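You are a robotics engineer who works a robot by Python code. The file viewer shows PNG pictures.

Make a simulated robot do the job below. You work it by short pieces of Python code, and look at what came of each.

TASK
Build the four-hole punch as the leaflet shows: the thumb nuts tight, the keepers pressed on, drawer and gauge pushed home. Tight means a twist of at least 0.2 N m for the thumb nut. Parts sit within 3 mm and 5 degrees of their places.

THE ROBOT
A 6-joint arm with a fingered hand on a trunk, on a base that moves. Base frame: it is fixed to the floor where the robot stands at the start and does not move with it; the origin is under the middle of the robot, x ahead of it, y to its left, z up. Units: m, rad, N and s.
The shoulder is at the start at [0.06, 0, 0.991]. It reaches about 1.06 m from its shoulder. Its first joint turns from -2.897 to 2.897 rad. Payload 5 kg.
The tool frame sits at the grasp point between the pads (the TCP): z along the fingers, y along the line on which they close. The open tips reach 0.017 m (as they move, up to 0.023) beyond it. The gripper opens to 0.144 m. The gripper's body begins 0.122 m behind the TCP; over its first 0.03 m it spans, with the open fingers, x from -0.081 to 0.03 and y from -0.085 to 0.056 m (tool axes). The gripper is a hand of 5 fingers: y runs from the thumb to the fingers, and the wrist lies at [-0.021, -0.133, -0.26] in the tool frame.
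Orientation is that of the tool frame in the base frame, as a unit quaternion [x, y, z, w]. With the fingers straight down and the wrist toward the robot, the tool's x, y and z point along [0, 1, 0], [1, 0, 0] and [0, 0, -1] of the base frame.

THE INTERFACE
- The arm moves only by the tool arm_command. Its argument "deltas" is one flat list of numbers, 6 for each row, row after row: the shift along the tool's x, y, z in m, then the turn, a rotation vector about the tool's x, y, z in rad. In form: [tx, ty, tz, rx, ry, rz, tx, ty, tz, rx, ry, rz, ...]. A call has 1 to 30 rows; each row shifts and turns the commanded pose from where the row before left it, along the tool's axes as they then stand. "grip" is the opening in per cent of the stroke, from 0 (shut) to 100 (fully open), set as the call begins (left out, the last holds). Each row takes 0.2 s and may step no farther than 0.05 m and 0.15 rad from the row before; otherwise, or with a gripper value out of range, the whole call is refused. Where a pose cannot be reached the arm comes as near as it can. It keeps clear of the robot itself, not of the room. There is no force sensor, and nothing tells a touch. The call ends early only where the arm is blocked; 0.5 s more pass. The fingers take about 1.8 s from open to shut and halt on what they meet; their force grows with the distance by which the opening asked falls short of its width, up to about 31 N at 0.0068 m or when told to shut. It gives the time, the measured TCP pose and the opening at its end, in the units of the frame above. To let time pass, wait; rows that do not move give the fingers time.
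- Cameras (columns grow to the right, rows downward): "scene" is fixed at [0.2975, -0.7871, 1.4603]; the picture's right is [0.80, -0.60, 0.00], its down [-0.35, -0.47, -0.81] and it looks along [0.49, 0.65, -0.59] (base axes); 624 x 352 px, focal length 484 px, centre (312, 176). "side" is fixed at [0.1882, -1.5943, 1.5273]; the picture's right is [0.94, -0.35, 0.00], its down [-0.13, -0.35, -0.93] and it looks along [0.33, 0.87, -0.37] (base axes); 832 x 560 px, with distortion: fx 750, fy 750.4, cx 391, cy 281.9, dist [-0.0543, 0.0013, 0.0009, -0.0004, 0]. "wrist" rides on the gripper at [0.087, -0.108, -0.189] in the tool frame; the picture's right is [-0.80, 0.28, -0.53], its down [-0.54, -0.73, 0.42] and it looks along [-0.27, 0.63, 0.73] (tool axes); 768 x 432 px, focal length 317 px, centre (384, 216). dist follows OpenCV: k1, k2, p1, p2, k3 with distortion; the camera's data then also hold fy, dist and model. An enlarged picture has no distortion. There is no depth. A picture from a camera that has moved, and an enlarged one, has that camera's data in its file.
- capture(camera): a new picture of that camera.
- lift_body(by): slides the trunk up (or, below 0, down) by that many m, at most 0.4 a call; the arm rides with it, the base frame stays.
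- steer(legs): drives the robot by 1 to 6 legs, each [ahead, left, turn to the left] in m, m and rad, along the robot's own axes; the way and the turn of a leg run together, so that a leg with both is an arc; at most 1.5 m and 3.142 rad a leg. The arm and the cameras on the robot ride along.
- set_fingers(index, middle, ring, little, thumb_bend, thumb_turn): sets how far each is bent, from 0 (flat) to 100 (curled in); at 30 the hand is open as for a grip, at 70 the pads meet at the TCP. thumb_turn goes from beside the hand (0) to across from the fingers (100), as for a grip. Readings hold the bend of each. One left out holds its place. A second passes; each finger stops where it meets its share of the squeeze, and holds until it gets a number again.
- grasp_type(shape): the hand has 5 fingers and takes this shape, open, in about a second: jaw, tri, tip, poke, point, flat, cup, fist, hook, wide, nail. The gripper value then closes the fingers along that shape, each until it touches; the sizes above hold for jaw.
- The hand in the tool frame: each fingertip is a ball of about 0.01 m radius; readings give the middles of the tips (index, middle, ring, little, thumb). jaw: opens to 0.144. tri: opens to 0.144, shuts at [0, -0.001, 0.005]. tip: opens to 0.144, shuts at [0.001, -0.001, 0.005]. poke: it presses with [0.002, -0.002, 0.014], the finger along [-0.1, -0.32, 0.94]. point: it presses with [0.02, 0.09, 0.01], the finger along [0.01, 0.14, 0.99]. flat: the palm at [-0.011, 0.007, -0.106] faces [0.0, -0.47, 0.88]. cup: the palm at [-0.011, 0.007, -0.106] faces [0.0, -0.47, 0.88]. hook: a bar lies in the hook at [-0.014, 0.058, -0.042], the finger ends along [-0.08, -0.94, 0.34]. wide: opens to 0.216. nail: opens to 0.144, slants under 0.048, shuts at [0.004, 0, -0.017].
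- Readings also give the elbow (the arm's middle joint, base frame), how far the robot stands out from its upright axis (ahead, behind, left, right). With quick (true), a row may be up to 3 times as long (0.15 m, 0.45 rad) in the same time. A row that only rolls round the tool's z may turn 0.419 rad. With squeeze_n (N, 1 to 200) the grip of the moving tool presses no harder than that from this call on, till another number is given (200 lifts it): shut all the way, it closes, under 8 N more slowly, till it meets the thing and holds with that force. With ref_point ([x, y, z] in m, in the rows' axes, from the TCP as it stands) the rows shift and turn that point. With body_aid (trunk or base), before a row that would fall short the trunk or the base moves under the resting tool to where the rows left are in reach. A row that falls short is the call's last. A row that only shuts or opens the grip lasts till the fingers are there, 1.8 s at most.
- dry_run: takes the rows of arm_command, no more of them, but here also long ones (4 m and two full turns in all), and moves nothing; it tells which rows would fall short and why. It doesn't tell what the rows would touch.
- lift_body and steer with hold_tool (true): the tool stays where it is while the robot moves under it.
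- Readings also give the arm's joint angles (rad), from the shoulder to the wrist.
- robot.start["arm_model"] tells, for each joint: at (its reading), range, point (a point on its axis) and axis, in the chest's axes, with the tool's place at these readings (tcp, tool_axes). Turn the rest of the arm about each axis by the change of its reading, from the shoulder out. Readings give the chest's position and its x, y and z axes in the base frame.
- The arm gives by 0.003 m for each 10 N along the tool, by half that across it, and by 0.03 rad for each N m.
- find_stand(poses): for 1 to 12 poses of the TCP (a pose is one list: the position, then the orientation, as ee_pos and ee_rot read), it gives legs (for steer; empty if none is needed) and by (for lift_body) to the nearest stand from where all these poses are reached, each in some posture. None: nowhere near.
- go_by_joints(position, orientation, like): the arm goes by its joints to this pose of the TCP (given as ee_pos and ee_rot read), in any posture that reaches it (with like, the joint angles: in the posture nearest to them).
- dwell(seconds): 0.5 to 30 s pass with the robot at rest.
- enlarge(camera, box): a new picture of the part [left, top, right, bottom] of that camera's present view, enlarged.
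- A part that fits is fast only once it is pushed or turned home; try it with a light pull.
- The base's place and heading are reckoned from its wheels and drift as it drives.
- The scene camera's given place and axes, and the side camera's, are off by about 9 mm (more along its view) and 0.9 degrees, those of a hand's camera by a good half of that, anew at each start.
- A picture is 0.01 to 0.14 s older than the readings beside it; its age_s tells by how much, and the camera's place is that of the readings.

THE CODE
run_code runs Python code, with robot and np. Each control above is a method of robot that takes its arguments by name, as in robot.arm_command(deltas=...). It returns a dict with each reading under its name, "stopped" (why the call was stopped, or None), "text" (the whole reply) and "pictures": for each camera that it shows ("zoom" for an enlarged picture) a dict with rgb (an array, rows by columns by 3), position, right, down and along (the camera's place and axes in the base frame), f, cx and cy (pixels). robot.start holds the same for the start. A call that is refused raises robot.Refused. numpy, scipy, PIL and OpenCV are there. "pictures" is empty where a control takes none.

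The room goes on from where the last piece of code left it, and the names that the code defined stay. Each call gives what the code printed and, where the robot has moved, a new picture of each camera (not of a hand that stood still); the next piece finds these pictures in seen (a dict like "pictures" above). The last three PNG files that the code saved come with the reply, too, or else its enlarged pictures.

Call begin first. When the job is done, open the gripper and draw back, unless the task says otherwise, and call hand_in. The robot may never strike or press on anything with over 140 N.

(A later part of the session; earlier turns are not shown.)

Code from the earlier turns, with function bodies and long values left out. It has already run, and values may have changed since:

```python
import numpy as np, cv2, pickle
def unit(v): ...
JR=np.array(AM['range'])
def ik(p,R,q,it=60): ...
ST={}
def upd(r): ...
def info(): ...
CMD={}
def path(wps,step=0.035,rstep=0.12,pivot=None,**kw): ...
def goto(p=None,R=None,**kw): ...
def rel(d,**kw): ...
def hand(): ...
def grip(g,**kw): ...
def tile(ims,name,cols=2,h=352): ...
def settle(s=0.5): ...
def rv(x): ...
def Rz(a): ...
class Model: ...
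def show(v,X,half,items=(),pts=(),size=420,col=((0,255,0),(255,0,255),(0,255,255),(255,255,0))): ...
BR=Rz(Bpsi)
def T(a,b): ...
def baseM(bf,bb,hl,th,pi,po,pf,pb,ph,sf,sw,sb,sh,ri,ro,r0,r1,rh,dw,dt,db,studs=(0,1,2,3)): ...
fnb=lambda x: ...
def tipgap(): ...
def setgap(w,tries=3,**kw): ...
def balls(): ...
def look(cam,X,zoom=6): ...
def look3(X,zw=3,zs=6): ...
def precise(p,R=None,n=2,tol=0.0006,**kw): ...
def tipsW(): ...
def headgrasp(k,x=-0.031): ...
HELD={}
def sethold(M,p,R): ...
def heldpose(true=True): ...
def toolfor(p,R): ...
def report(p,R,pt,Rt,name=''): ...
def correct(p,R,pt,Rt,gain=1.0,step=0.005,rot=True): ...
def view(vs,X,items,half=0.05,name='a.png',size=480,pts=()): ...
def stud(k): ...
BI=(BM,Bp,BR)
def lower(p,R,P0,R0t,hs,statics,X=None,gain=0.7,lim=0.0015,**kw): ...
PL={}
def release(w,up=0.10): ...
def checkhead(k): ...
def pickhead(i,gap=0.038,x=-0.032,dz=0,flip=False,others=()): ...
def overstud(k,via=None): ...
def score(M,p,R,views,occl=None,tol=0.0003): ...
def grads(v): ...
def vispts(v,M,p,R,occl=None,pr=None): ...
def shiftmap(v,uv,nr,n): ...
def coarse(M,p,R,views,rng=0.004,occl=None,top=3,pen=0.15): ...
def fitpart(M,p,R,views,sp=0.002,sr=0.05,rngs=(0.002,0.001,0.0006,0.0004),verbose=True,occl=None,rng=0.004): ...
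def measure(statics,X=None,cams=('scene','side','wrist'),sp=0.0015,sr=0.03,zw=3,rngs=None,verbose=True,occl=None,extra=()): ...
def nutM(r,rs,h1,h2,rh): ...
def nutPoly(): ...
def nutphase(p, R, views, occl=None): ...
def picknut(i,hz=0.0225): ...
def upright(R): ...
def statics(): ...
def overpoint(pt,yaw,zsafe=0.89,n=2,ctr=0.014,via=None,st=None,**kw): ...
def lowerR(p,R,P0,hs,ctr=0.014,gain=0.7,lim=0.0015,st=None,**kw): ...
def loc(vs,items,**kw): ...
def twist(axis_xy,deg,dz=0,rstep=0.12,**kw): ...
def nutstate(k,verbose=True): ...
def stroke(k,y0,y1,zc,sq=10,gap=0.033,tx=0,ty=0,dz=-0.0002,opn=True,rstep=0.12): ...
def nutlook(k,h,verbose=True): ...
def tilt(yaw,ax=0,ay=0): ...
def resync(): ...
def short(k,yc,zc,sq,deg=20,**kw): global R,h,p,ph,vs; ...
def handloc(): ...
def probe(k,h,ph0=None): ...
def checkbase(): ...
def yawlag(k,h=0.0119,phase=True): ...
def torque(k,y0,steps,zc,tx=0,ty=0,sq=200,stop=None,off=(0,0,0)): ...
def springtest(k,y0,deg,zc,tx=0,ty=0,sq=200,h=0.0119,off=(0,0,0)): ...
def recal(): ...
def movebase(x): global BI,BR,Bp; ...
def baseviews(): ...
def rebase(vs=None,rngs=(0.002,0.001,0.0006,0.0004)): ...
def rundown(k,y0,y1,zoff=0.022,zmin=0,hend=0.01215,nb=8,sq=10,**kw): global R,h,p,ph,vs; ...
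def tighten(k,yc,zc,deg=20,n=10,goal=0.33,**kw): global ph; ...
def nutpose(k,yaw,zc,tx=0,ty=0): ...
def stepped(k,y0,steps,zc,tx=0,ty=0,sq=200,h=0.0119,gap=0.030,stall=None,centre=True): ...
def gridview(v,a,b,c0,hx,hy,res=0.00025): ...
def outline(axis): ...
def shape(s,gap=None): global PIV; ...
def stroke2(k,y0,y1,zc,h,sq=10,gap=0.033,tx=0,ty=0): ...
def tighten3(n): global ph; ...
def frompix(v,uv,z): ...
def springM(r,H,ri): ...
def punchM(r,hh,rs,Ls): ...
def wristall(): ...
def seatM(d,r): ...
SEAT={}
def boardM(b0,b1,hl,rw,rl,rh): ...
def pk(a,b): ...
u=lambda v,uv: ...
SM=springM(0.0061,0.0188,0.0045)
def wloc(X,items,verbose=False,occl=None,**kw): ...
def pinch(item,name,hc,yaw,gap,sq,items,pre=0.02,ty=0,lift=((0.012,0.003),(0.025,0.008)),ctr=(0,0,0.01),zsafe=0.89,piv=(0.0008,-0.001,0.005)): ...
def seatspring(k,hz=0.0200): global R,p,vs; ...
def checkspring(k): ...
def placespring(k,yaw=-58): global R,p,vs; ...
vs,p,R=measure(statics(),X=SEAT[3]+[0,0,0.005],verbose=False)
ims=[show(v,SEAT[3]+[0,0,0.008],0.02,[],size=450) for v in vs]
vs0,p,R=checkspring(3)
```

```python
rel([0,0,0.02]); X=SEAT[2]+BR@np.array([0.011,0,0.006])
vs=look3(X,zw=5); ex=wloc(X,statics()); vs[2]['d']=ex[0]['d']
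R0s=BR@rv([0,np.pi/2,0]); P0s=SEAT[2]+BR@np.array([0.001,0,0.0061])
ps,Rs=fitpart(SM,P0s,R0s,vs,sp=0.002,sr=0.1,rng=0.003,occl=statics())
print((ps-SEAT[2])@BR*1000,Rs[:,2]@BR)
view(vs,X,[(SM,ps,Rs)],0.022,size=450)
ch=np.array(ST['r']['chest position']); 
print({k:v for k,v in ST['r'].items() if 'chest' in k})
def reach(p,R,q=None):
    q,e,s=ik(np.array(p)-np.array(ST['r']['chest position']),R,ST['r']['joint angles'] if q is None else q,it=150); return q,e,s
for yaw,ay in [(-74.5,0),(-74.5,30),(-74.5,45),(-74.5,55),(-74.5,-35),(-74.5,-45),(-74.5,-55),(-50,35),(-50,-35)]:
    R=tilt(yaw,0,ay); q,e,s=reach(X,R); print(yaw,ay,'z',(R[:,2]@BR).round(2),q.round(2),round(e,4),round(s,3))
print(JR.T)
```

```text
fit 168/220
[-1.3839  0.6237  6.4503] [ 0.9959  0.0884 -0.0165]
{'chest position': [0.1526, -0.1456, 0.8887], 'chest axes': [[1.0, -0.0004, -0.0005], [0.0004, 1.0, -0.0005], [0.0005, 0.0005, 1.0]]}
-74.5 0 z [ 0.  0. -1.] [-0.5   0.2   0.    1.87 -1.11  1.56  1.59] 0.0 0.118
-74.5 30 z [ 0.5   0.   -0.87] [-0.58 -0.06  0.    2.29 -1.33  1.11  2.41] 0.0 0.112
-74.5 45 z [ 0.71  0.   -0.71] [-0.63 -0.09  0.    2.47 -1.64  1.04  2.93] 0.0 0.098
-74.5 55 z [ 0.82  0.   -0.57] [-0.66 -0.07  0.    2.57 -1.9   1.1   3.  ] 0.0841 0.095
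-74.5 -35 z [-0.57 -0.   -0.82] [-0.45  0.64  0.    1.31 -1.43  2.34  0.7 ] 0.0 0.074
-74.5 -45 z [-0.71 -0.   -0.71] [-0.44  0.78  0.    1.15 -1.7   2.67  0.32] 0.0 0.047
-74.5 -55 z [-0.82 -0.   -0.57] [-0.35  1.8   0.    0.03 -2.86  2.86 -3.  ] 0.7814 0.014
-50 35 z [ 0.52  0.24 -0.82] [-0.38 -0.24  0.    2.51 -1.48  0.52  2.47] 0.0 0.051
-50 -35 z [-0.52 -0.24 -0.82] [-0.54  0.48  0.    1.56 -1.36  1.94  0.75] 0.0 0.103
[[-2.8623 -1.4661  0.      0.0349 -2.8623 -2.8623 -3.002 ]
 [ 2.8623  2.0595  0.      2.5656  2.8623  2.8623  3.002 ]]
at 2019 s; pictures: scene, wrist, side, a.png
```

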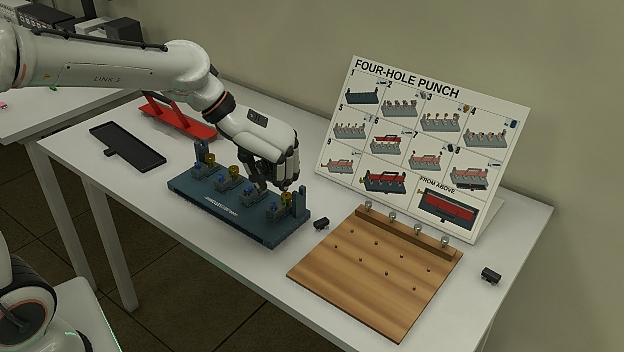

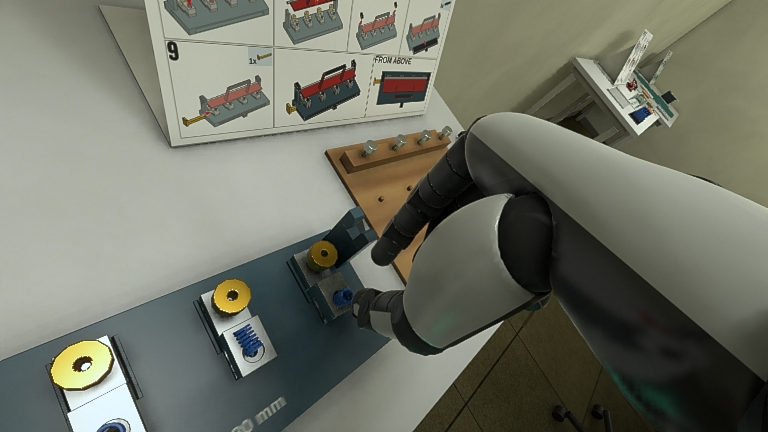

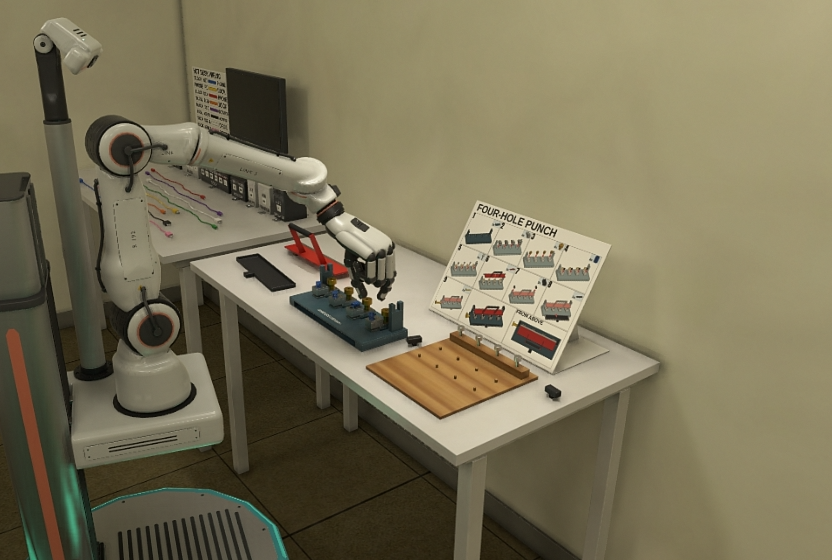

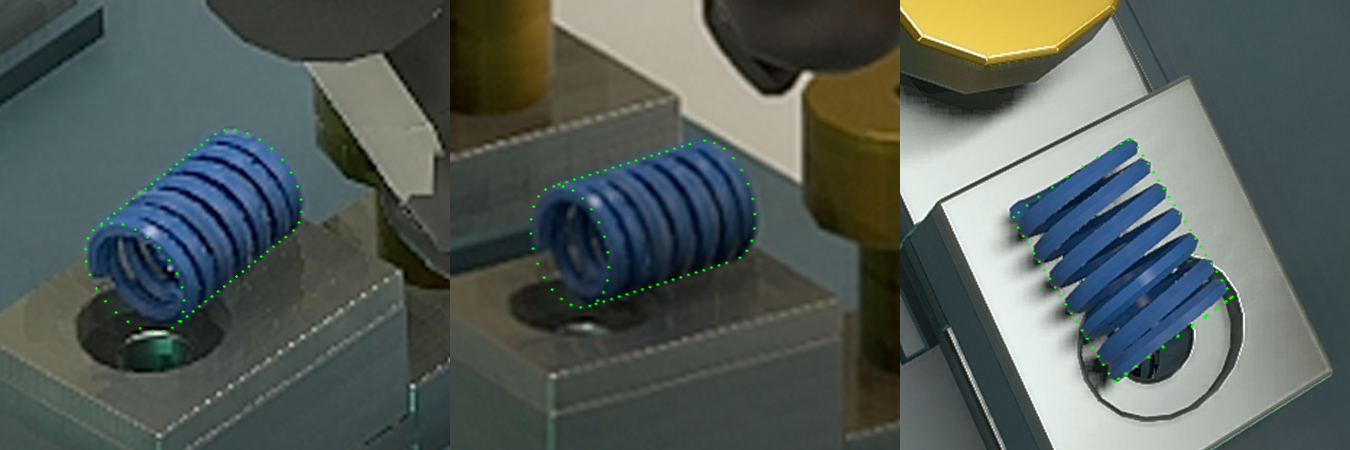

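```python
for yaw,ay in [(-69.5,42),(-55,-48),(-45,-48),(-35,-48)]:
    q,e,s=reach(X,tilt(yaw,0,ay)); print(yaw,ay,q.round(2),round(e,4),round(s,3))
LY=(SM,ps+Rs[:,2]*0.0004,Rs)
Rt=tilt(-69.5,0,42); piv=np.array([0.0008,-0.001,0.005])
GC=ps+Rs[:,2]*0.0062; GC[2]=SEAT[2][2]+0.0104
G=GC-Rt@piv
path([(np.r_[CMD['p'][:2],0.885],None),(np.r_[G[:2],0.885],-69.5)])
goto(np.r_[G[:2],0.87],Rt); goto(G+[0,0,0.03],step=0.015); goto(G+[0,0,0.018],step=0.005)
ex=wloc(G,statics(),verbose=True,occl=[LY]); print((ST['tp']-G)@BR*1000); hand(); info()
vs=look3(GC); vs[2]['d']=ex[0]['d']
view(vs,GC+[0,0,0.008],[LY],0.035,size=450,pts=[GC])
```

```text
-69.5 42 [-0.58 -0.14  0.    2.48 -1.61  0.94  2.82] 0.0 0.089
-55 -48 [-0.53  0.69  0.    1.33 -1.59  2.32  0.41] 0.0 0.079
-45 -48 [-0.57  0.61  0.    1.45 -1.54  2.13  0.48] 0.0 0.094
-35 -48 [-0.61  0.53  0.    1.58 -1.51  1.95  0.54] 0.0 0.107
 loc d [-0.08 -0.    0.03] [-0.02 -0.01 -0.  ] 676/801
[-1.2299  0.2295 17.2867]
w 0.0231 bend [63.0, 93.0, 95.0, 96.0, 63.0, 100.0] idx [0.0004, 0.0212, 0.0059] mid [-0.0123, -0.0053, -0.067] th [0.0002, -0.0232, 0.0044]
t 2024.9 p [ 0.6864 -0.0359  0.8316] yaw -69.01 z [ 0.6202  0.2432 -0.7458] w 0.0231 q [-0.585, -0.227, 0.0, 2.485, -1.525, 0.958, 2.698] chest [0.1524, -0.1455, 0.8887]
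at 2025 s; pictures: scene, wrist, side, a.png
```

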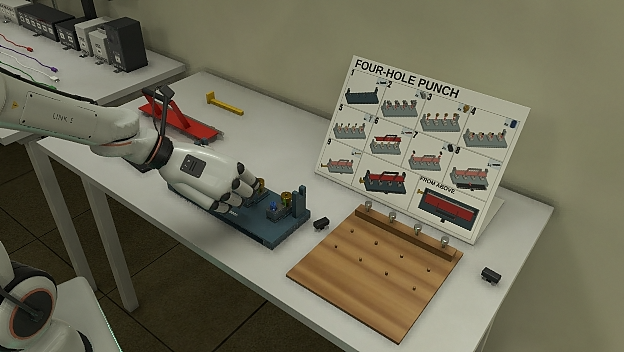

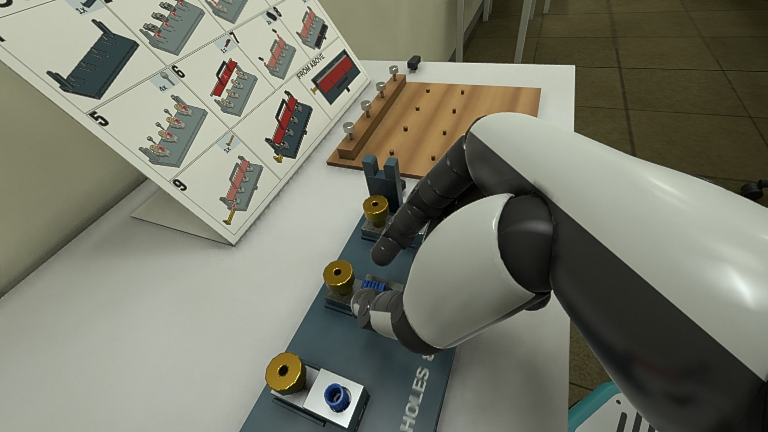

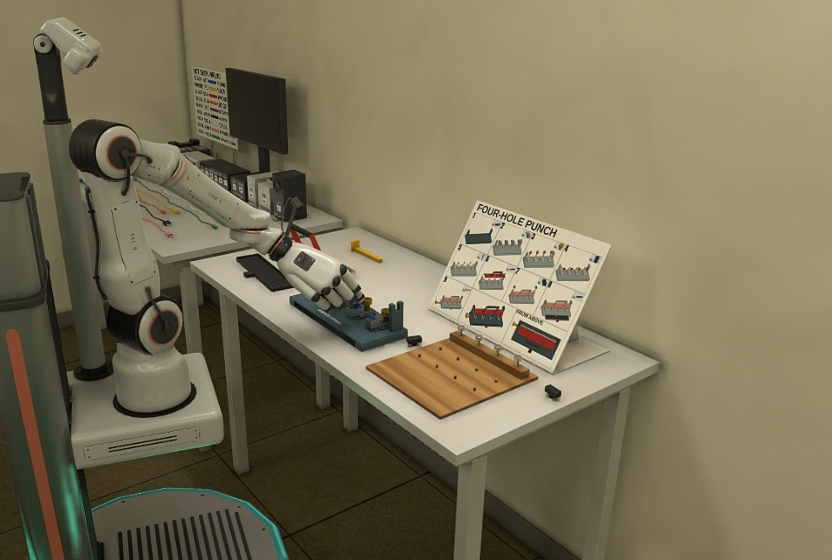

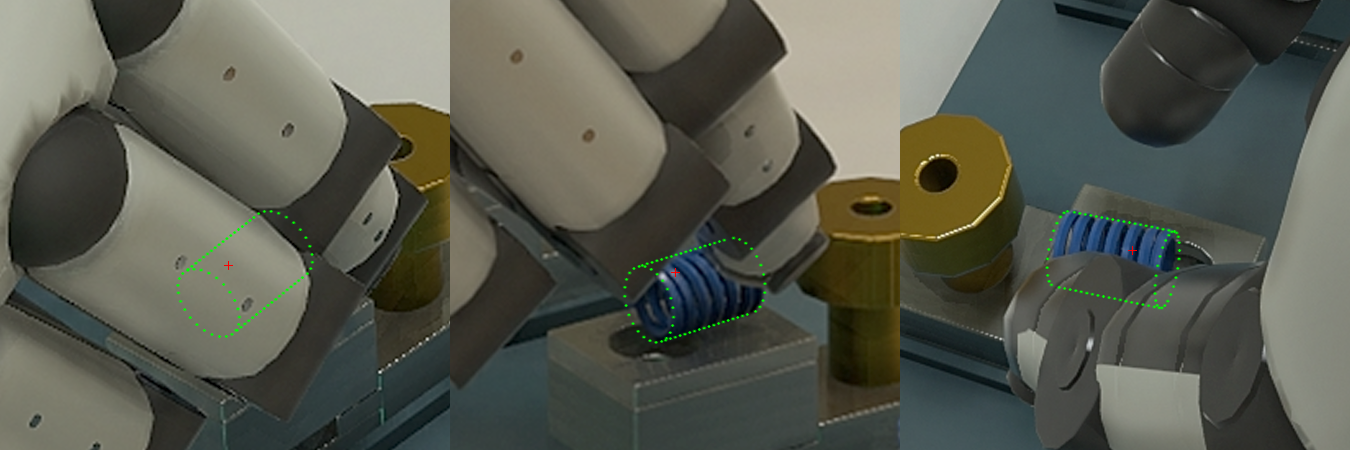

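```python
d=G-ST['tp']; d[:2]*=0.7; rel(d+[0,0,0.003],step=0.004)
for k in range(3):
    ex=wloc(G,statics(),occl=[LY]); d=G-ST['tp']; print('at',(-d@BR*1000).round(2))
    if np.abs(d).max()<0.0006 or k==2: break
    rel(d*0.75,step=0.002)
hand(); print((tipsW()[[0,4]]+ST['tp']-ST['p']-SEAT[2])@BR*1000)
vs=look3(GC); vs[2]['d']=ex[0]['d']; v=look('side',GC+BR@np.array([-0.04,-0.03,0]),6)
tile([show(v,GC+BR@np.array([-0.04,-0.03,0]),0.08,[],size=450)]+[show(v,GC,0.03,[LY],size=450,pts=[GC]) for v in vs[1:]],'a.png',3,450)
```

```text
at [-0.76  0.64  3.25]
at [0.05 0.3  0.25]
w 0.0231 bend [63.0, 93.0, 95.0, 96.0, 63.0, 100.0] idx [0.0004, 0.0212, 0.0059] mid [-0.0123, -0.0053, -0.067] th [0.0002, -0.0232, 0.0044]
[[  7.2568 -20.532    9.5535]
 [  1.8279  23.5422  10.8357]]
at 2028 s; pictures: scene, wrist, side, a.png
```

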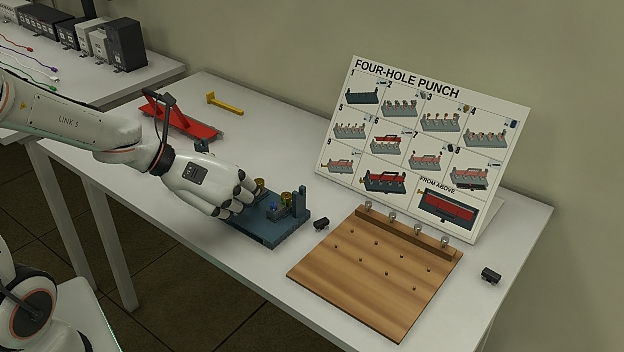

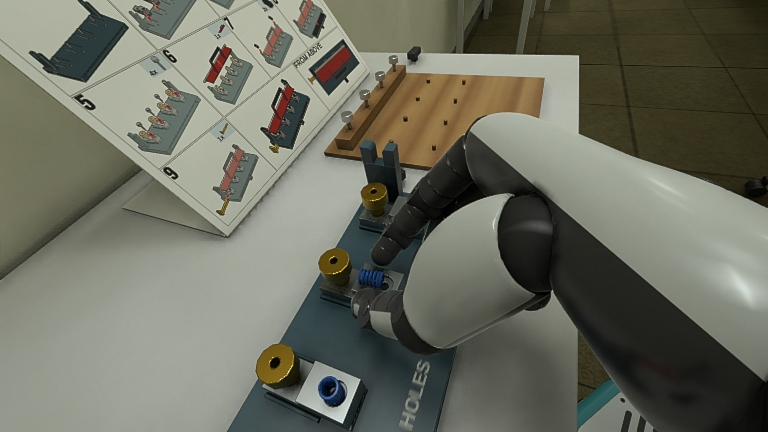

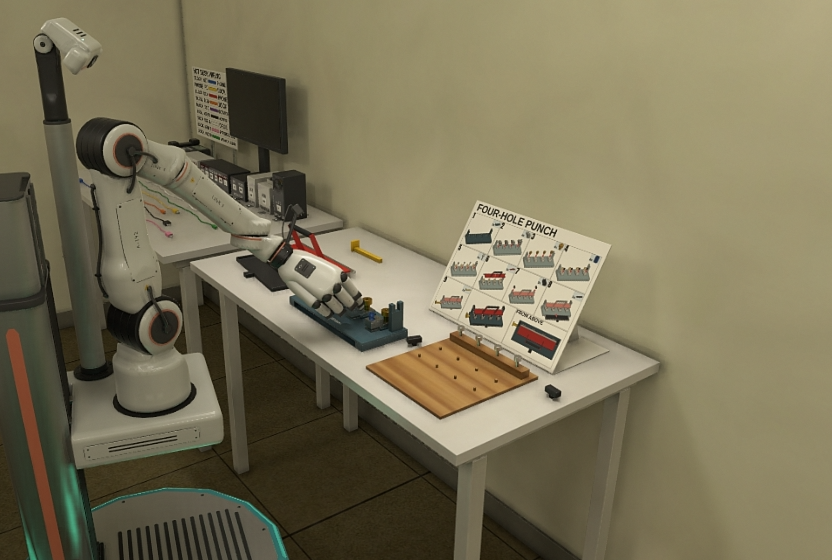

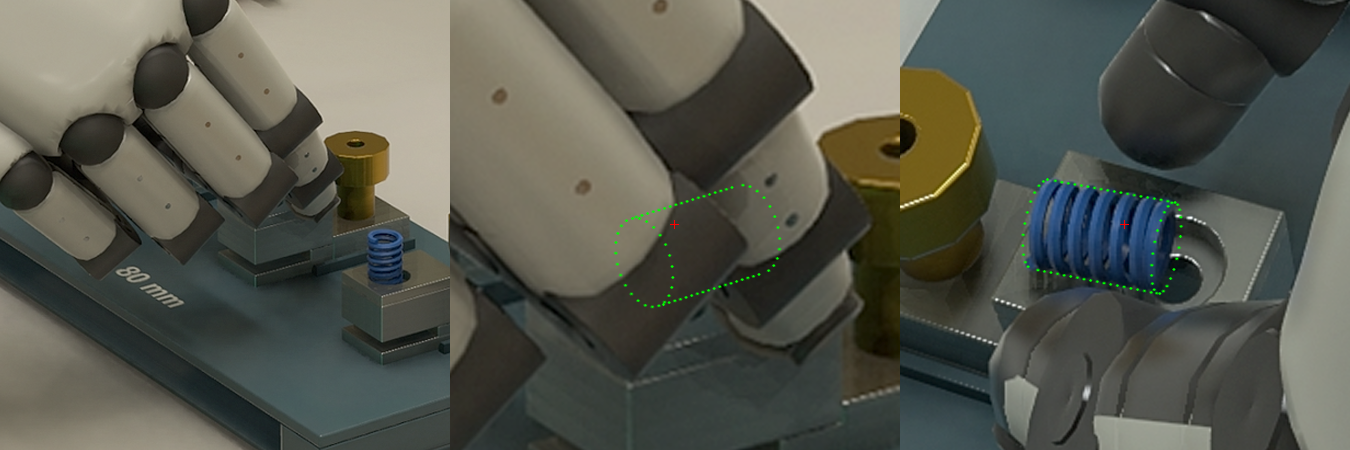

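```python
grip(0,squeeze_n=6); settle(); hand()
ex=wloc(G,statics(),occl=[LY]); v1=look('wrist',GC,5); v1['d']=ex[0]['d']
ims=[show(v1,GC,0.025,[LY],size=450)]
sethold(*LY)
if ST['r']['gripper_width']>0.003:
    rel([0,0,0.006],step=0.002); settle(); hand(); v2=look('wrist',GC,5); ims.append(show(v2,GC,0.025,[(SM,*heldpose(False))],size=450))
    v3=look('side',GC,6); ims.append(show(v3,GC,0.025,[(SM,*heldpose(False))],size=450))
tile(ims,'a.png',3,450)
```

```text
w 0.0081 bend [67.0, 100.0, 100.0, 100.0, 66.0, 100.0] idx [0.001, 0.0123, 0.0058] mid [-0.012, -0.0054, -0.0807] th [0.0, -0.0164, 0.0029]
w 0.0005 bend [70.0, 97.0, 99.0, 100.0, 68.0, 100.0] idx [0.0022, 0.0064, 0.005] mid [-0.0125, -0.0051, -0.0764] th [0.0011, -0.0126, 0.0043]
at 2032 s; pictures: scene, wrist, side, a.png
```

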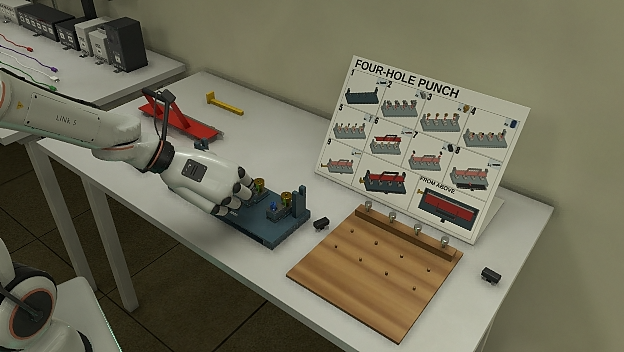

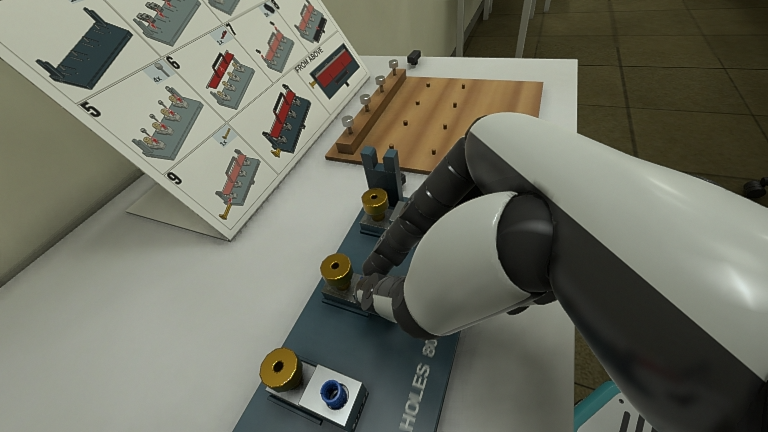

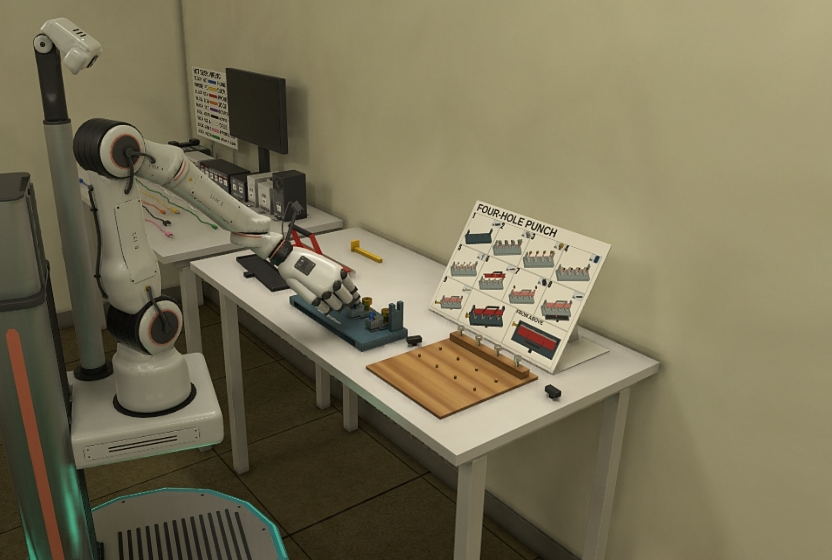

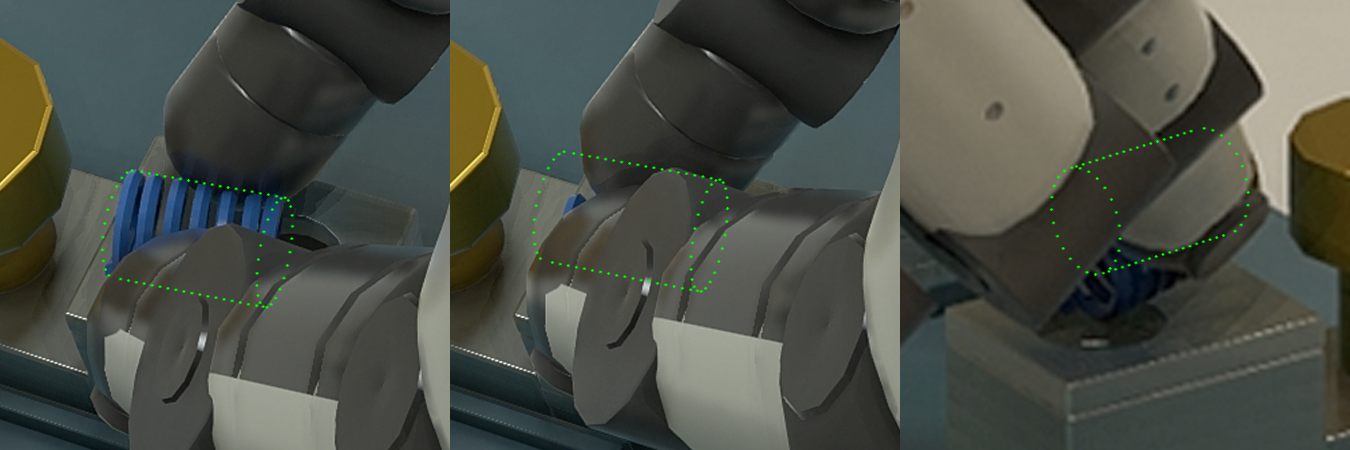

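```python
rel([0,0,0.005],step=0.001); rel([0,0,0.02],step=0.005); setgap(0.022)
ex=wloc(G,statics(),occl=[LY]); vs=look3(GC,zw=5); vs[2]['d']=ex[0]['d']
ps,Rs=fitpart(SM,ps,Rs,vs[1:],sp=0.002,sr=0.1,rng=0.004,occl=statics())
print((ps-SEAT[2])@BR*1000,Rs[:,2]@BR)
view(vs,GC,[(SM,ps,Rs)],0.025,size=450)
```

```text
fit 63/107
[-2.7961 -0.4103  7.2391] [0.9887 0.0798 0.1271]
at 2037 s; pictures: scene, wrist, side, a.png
```

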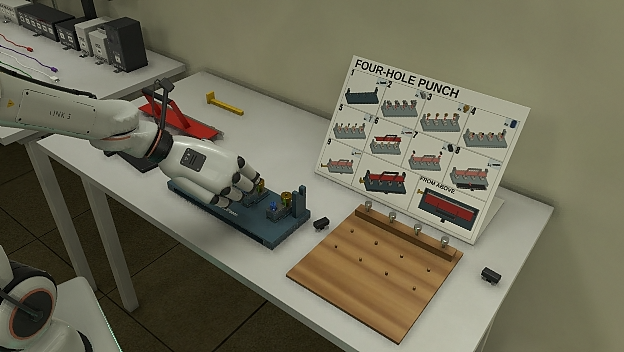

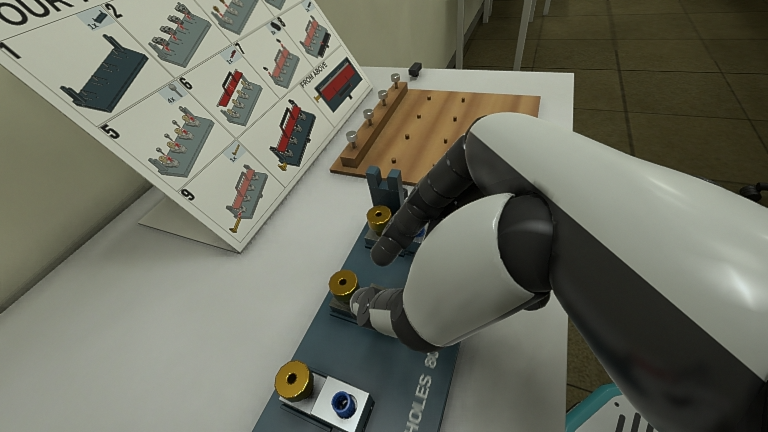

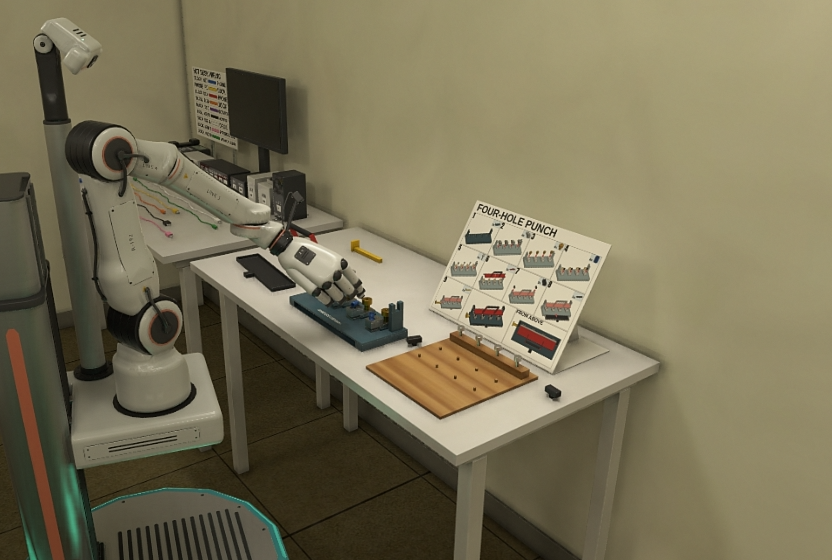

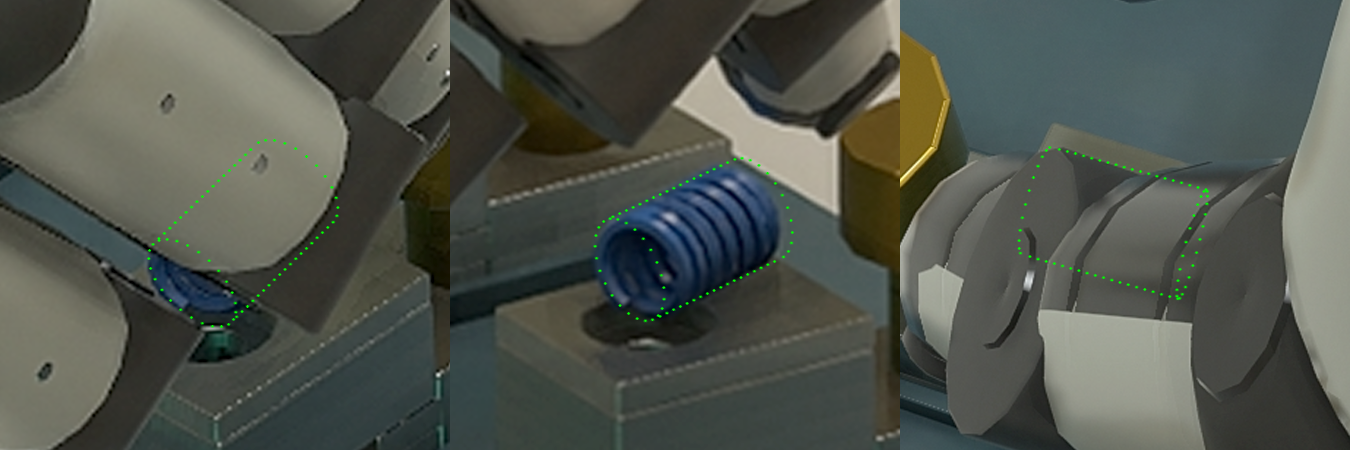

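```python
goto(np.r_[CMD['p'][:2],0.875]); goto(np.r_[SEAT[3][:2]+[0.01,0],0.885],-32)
X=SEAT[2]+BR@np.array([0.009,0,0.006])
ex=wloc(X,statics()); vs=look3(X,zw=5); vs[2]['d']=ex[0]['d']
best=None
for a in (5,15,25):
    R_=BR@Rz(np.radians(a))@rv([0,np.pi/2,0]); p_,R_=fitpart(SM,X-R_[:,2]*0.01,R_,vs,sp=0.002,sr=0.06,rng=0.003,occl=statics(),verbose=False)
    if best is None or ST['score'][0]>best[0][0]: best=(ST['score'],p_,R_)
ps,Rs=best[1:]; print(best[0],(ps-SEAT[2])@BR*1000,Rs[:,2]@BR); LY=(SM,ps,Rs)
ims=[show(v,X,0.022,[LY],size=450) for v in vs]
goto(np.r_[SEAT[3][:2]+[0.01,0],0.905],-25)
upd(robot.grasp_type(shape='nail'))
NV={}
for w in (0.030,0.022,0.012):
    grip(w/0.144*100); settle(); hand(); NV[w]=(look3(ST['p']+[0,0,0.01],zw=4),np.array(ST['r']['fingertips']),ST['p'].copy(),ST['R'].copy())
def toolgrid(v,p,R,half=0.045,size=450,c=(0,0,-0.012)):
    M=Model()
    for z in (-0.02,-0.01,0,0.01): M.line((0,-0.03,z),(0,0.03,z))
    for y in (-0.02,-0.01,0,0.01,0.02): M.line((0,y,-0.02),(0,y,0.01))
    return show(v,p+R@np.array(c),half,[(M,p,R)],size=size)
ims+=[toolgrid(NV[w][0][1],*NV[w][2:]) for w in NV]+[toolgrid(NV[0.022][0][0],*NV[0.022][2:]),toolgrid(NV[0.012][0][0],*NV[0.012][2:]),toolgrid(NV[0.022][0][2],*NV[0.022][2:])]
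tile(ims,'a.png',3,450)
```

```text
(np.int64(144), np.int64(208)) [-0.9779  0.9782  6.3655] [ 0.9477  0.3187 -0.0164]
w 0.0296 bend [71.0, 93.0, 95.0, 96.0, 48.0, 100.0] idx [0.0027, 0.0265, -0.0154] mid [-0.0114, -0.0054, -0.0672] th [0.003, -0.0268, -0.0169]
w 0.0219 bend [72.0, 93.0, 95.0, 96.0, 49.0, 100.0] idx [0.004, 0.0204, -0.0166] mid [-0.0114, -0.0054, -0.0672] th [0.0027, -0.0219, -0.0185]
w 0.0126 bend [73.0, 93.0, 95.0, 96.0, 51.0, 100.0] idx [0.0049, 0.0163, -0.0164] mid [-0.0136, -0.0046, -0.0668] th [0.0028, -0.018, -0.0176]
at 2050 s; pictures: scene, wrist, side, a.png
```

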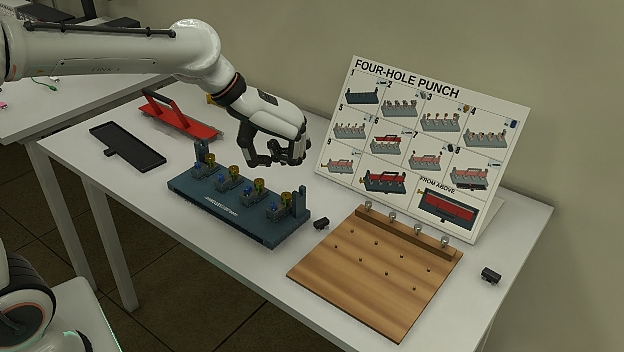

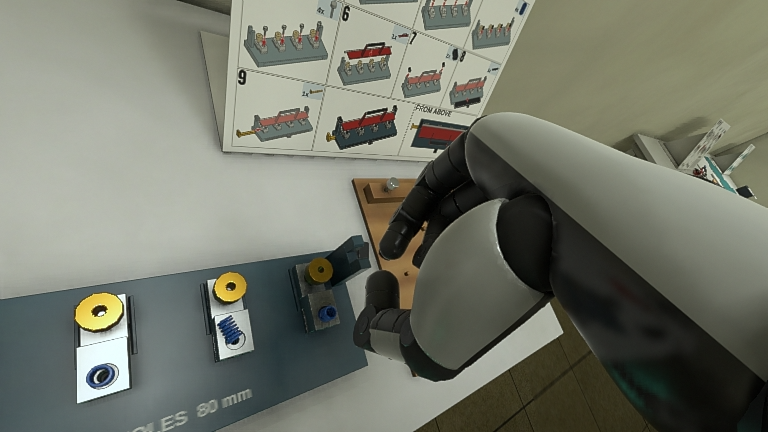

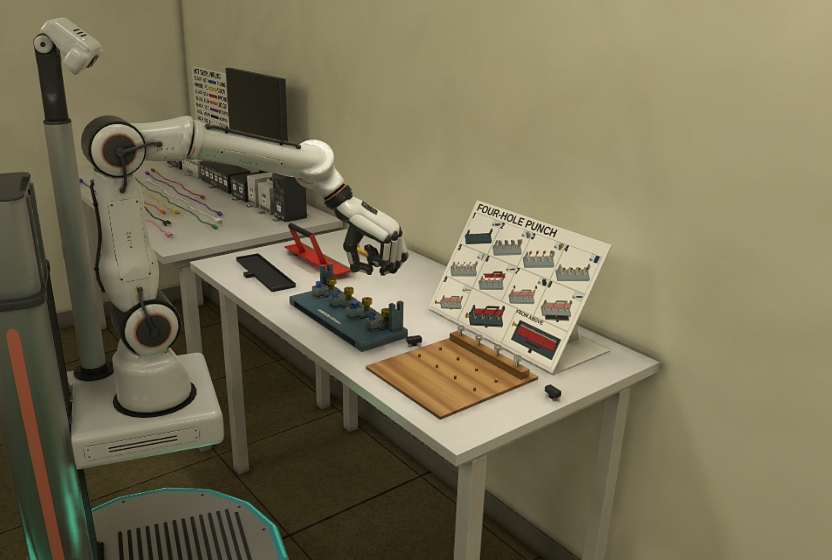

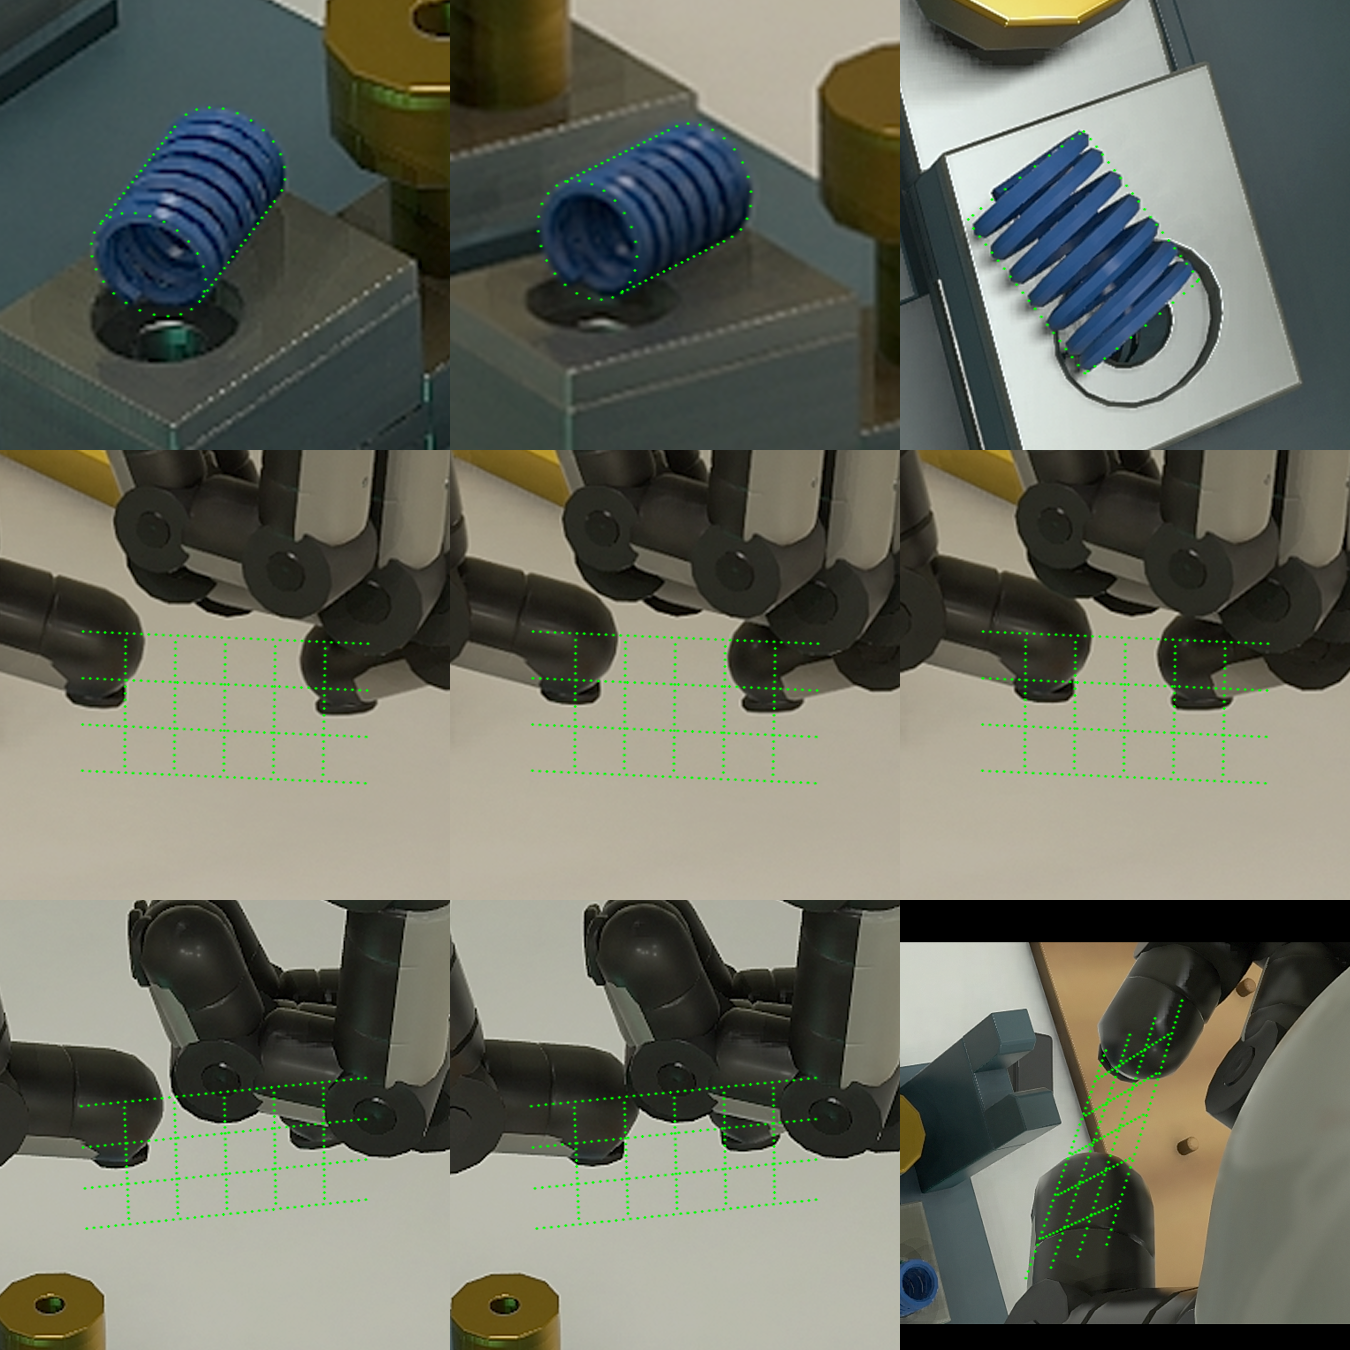

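```python
shape('tip',0.026); hand()
code='''
def toolballs():
    return [(ST['R'].T@(c-ST['p']),r) for c,r in balls()]
def sdist(item,C):
    M,p,R=item; Q=(np.atleast_2d(C)-p)@R; d=np.full(len(Q),9.)
    for lo,hi in M.b: d=np.minimum(d,np.linalg.norm(np.maximum(np.maximum(lo-Q,Q-hi),0),axis=1))
    for A,B,r in M.oc:
        ax=unit(B-A);L=np.linalg.norm(B-A);t=(Q-A)@ax;rad=np.linalg.norm(Q-A-t[:,None]*ax,axis=1)
        d=np.minimum(d,np.hypot(np.maximum(rad-r,0),np.maximum(np.maximum(-t,t-L),0)))
    return d
BODY=[((x,y,z),0.02) for x in(-0.06,-0.025,0.012) for y,z in((0.035,-0.10),(0.0,-0.135),(-0.04,-0.15),(-0.065,-0.14))]+[((0.087,-0.108,-0.2),0.035),((-0.021,-0.133,-0.26),0.055),((-0.021,-0.09,-0.2),0.05)]
def clear(p,R,items=None,tb=None,top=4):
    tb=(toolballs() if tb is None else tb)+[(np.array(c),r) for c,r in BODY]; items=dict(base=BI,**PL) if items is None else items
    c=np.array([b[0] for b in tb]); r=np.array([b[1] for b in tb]); C=p+c@R.T; o=[]
    for n,it in items.items():
        d=sdist(it,C)-r; i=d.argmin(); o.append((round(float(d[i]*1000),1),n,tuple(int(x) for x in (c[i]*1000).round())))
    d=C[:,2]-r-0.750; i=d.argmin(); o.append((round(float(d[i]*1000),1),'table',tuple(int(x) for x in (c[i]*1000).round())))
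    return sorted(o)[:top]
def reach(p,R,q=None):
    return ik(np.array(p)-np.array(ST['r']['chest position']),R,ST['r']['joint angles'] if q is None else q,it=150)
def align(a,b):
    a=unit(a);b=unit(b);ax=np.cross(a,b);s=np.linalg.norm(ax)
    return np.eye(3) if s<1e-9 else rv(ax/s*np.arctan2(s,a@b))
'''
open('lib17.py','w').write(code); exec(code)
pl=unit([0.001,0.0285,0.0018]); piv=np.array([0.0005,-0.0012,0.0048])
GC=SEAT[2]+BR@np.array([0.0050,0.0066,0.0070])
for lean in (35,40,45):
  for ya in (0,5):
    want=BR@Rz(np.radians(ya))@np.array([0,-np.cos(np.radians(13)),np.sin(np.radians(13))])
    Rt=tilt(-74.54+ya,0,lean); Rt=align(Rt@pl,want)@Rt; G=GC-Rt@piv
    q,e,s=reach(G,Rt); print(lean,ya,q.round(2),round(e,4),round(s,3),clear(G,Rt))
```

```text
w 0.0256 bend [62.0, 93.0, 95.0, 96.0, 63.0, 100.0] idx [0.0, 0.0228, 0.0059] mid [-0.0132, -0.0051, -0.0671] th [0.0001, -0.0241, 0.0037]
35 0 [-0.76  0.07  0.    2.32 -1.64  1.44  2.61] 0.0 0.131 [(1.2, 'head2', (0, 23, 6)), (5.4, 'spring1', (0, -52, -38)), (8.4, 'head1', (0, -41, -18)), (16.8, 'base', (0, -24, 4))]
35 5 [-0.75  0.01  0.    2.38 -1.68  1.36  2.63] 0.0 0.126 [(1.2, 'head2', (0, 23, 6)), (9.3, 'head1', (0, -41, -18)), (9.3, 'spring1', (0, -46, -28)), (15.0, 'nut2', (0, 23, 6))]
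40 0 [-0.77  0.06  0.    2.38 -1.71  1.43  2.75] 0.0 0.13 [(1.1, 'head2', (0, 23, 6)), (6.5, 'spring1', (0, -52, -38)), (7.3, 'head1', (0, -46, -28)), (16.8, 'nut2', (0, 23, 6))]
40 5 [-0.75  0.01  0.    2.44 -1.76  1.34  2.78] 0.0 0.123 [(1.1, 'head2', (0, 23, 6)), (8.9, 'head1', (0, -41, -18)), (10.7, 'spring1', (0, -46, -28)), (14.9, 'nut2', (0, 23, 6))]
45 0 [-0.79  0.06  0.    2.43 -1.8   1.43  2.9 ] 0.0 0.128 [(1.0, 'head2', (0, 23, 6)), (6.3, 'head1', (0, -46, -28)), (7.8, 'spring1', (0, -52, -38)), (16.8, 'nut2', (0, 23, 6))]
45 5 [-0.76  0.01  0.    2.49 -1.85  1.34  2.93] 0.0 0.119 [(1.0, 'head2', (0, 23, 6)), (8.5, 'head1', (0, -46, -28)), (12.1, 'spring1', (0, -46, -28)), (14.9, 'nut2', (0, 23, 6))]
at 2054 s; pictures: scene, wrist, side
```

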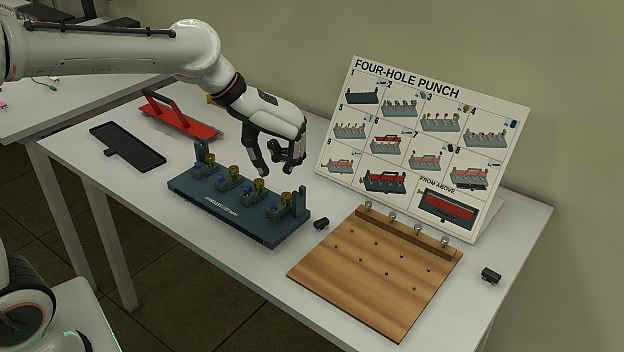

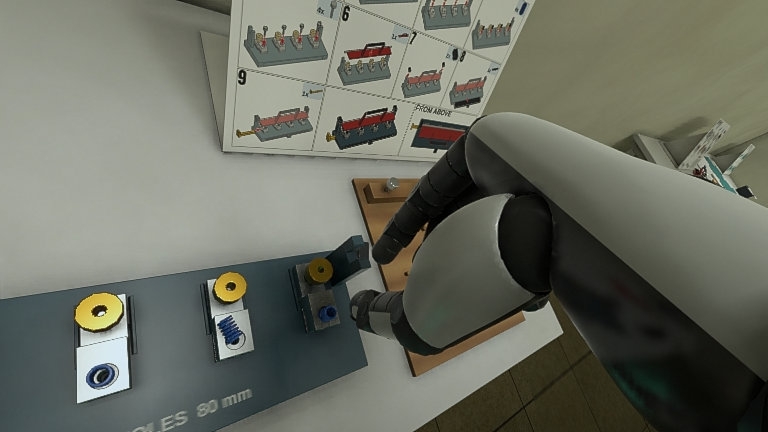

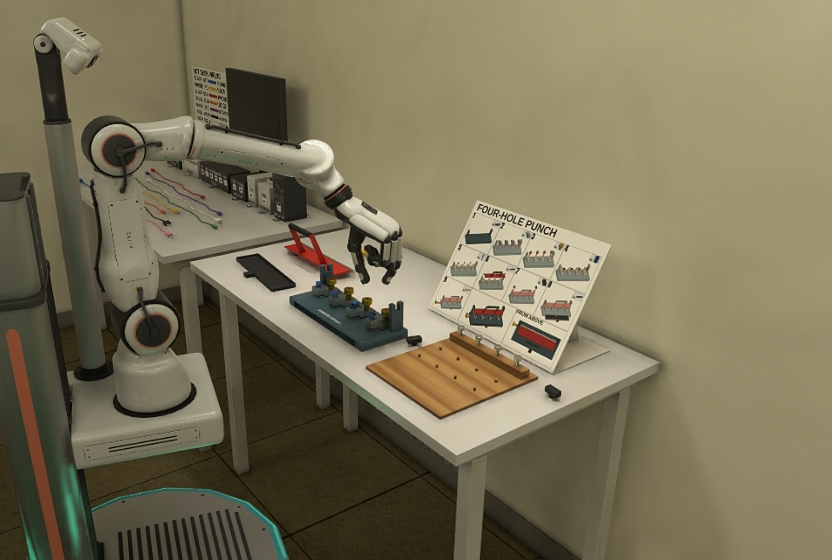

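```python
ya=8; lean=43
want=BR@Rz(np.radians(ya))@np.array([0,-np.cos(np.radians(13)),np.sin(np.radians(13))])
Rt=tilt(-74.54+ya,0,lean); Rt=align(Rt@pl,want)@Rt
GC=SEAT[2]+BR@np.array([0.0052,0.0064,0.0070]); G=GC-Rt@piv
print(reach(G,Rt),clear(G,Rt))
goto(np.r_[G[:2],0.885],-66); goto(np.r_[G[:2],0.87],Rt); goto(G+[0,0,0.03],step=0.015); goto(G+[0,0,0.018],step=0.005)
ex=wloc(G,statics(),verbose=True,occl=[LY]); d=G-ST['tp']; print(d@BR*1000)
d[:2]*=0.7; rel(d+[0,0,0.004],step=0.004)
for k in range(3):
    ex=wloc(G,statics(),occl=[LY]); d=G-ST['tp']; print('at',(-d@BR*1000).round(2))
    if np.abs(d).max()<0.0006 or k==2: break
    rel(d*0.8,step=0.002)
hand(); print((tipsW()[[0,4]]+ST['tp']-ST['p']-SEAT[2])@BR*1000)
vs=look3(GC,zw=4); vs[2]['d']=ex[0]['d']
tile([show(v,GC,0.04,[LY],size=450,pts=[GC]) for v in vs],'a.png',3,450)
```

```text
(array([-0.741 , -0.0261,  0.    ,  2.5063, -1.8533,  1.2851,  2.8853]), np.float64(4.6769617810697824e-07), np.float64(0.11398055542102062)) [(1.1, 'head2', (0, 23, 6)), (9.8, 'head1', (0, -41, -18)), (13.7, 'nut2', (0, 23, 6)), (14.2, 'spring1', (0, -46, -28))]
 loc d [-0.03 -1.01  0.43] [ 0.03  0.01 -0.05] 622/780
[  1.6593  -0.6262 -17.4428]
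at [0.13 0.63 4.09]
at [-0.44  0.12  0.67]
at [-0.22 -0.69  0.21]
w 0.0256 bend [62.0, 93.0, 95.0, 96.0, 63.0, 100.0] idx [0.0, 0.0228, 0.0059] mid [-0.0132, -0.0051, -0.0671] th [0.0001, -0.0241, 0.0037]
[[  7.0656 -17.7451  11.8915]
 [  2.3377  27.9505   2.1948]]
at 2065 s; pictures: scene, wrist, side, a.png
```

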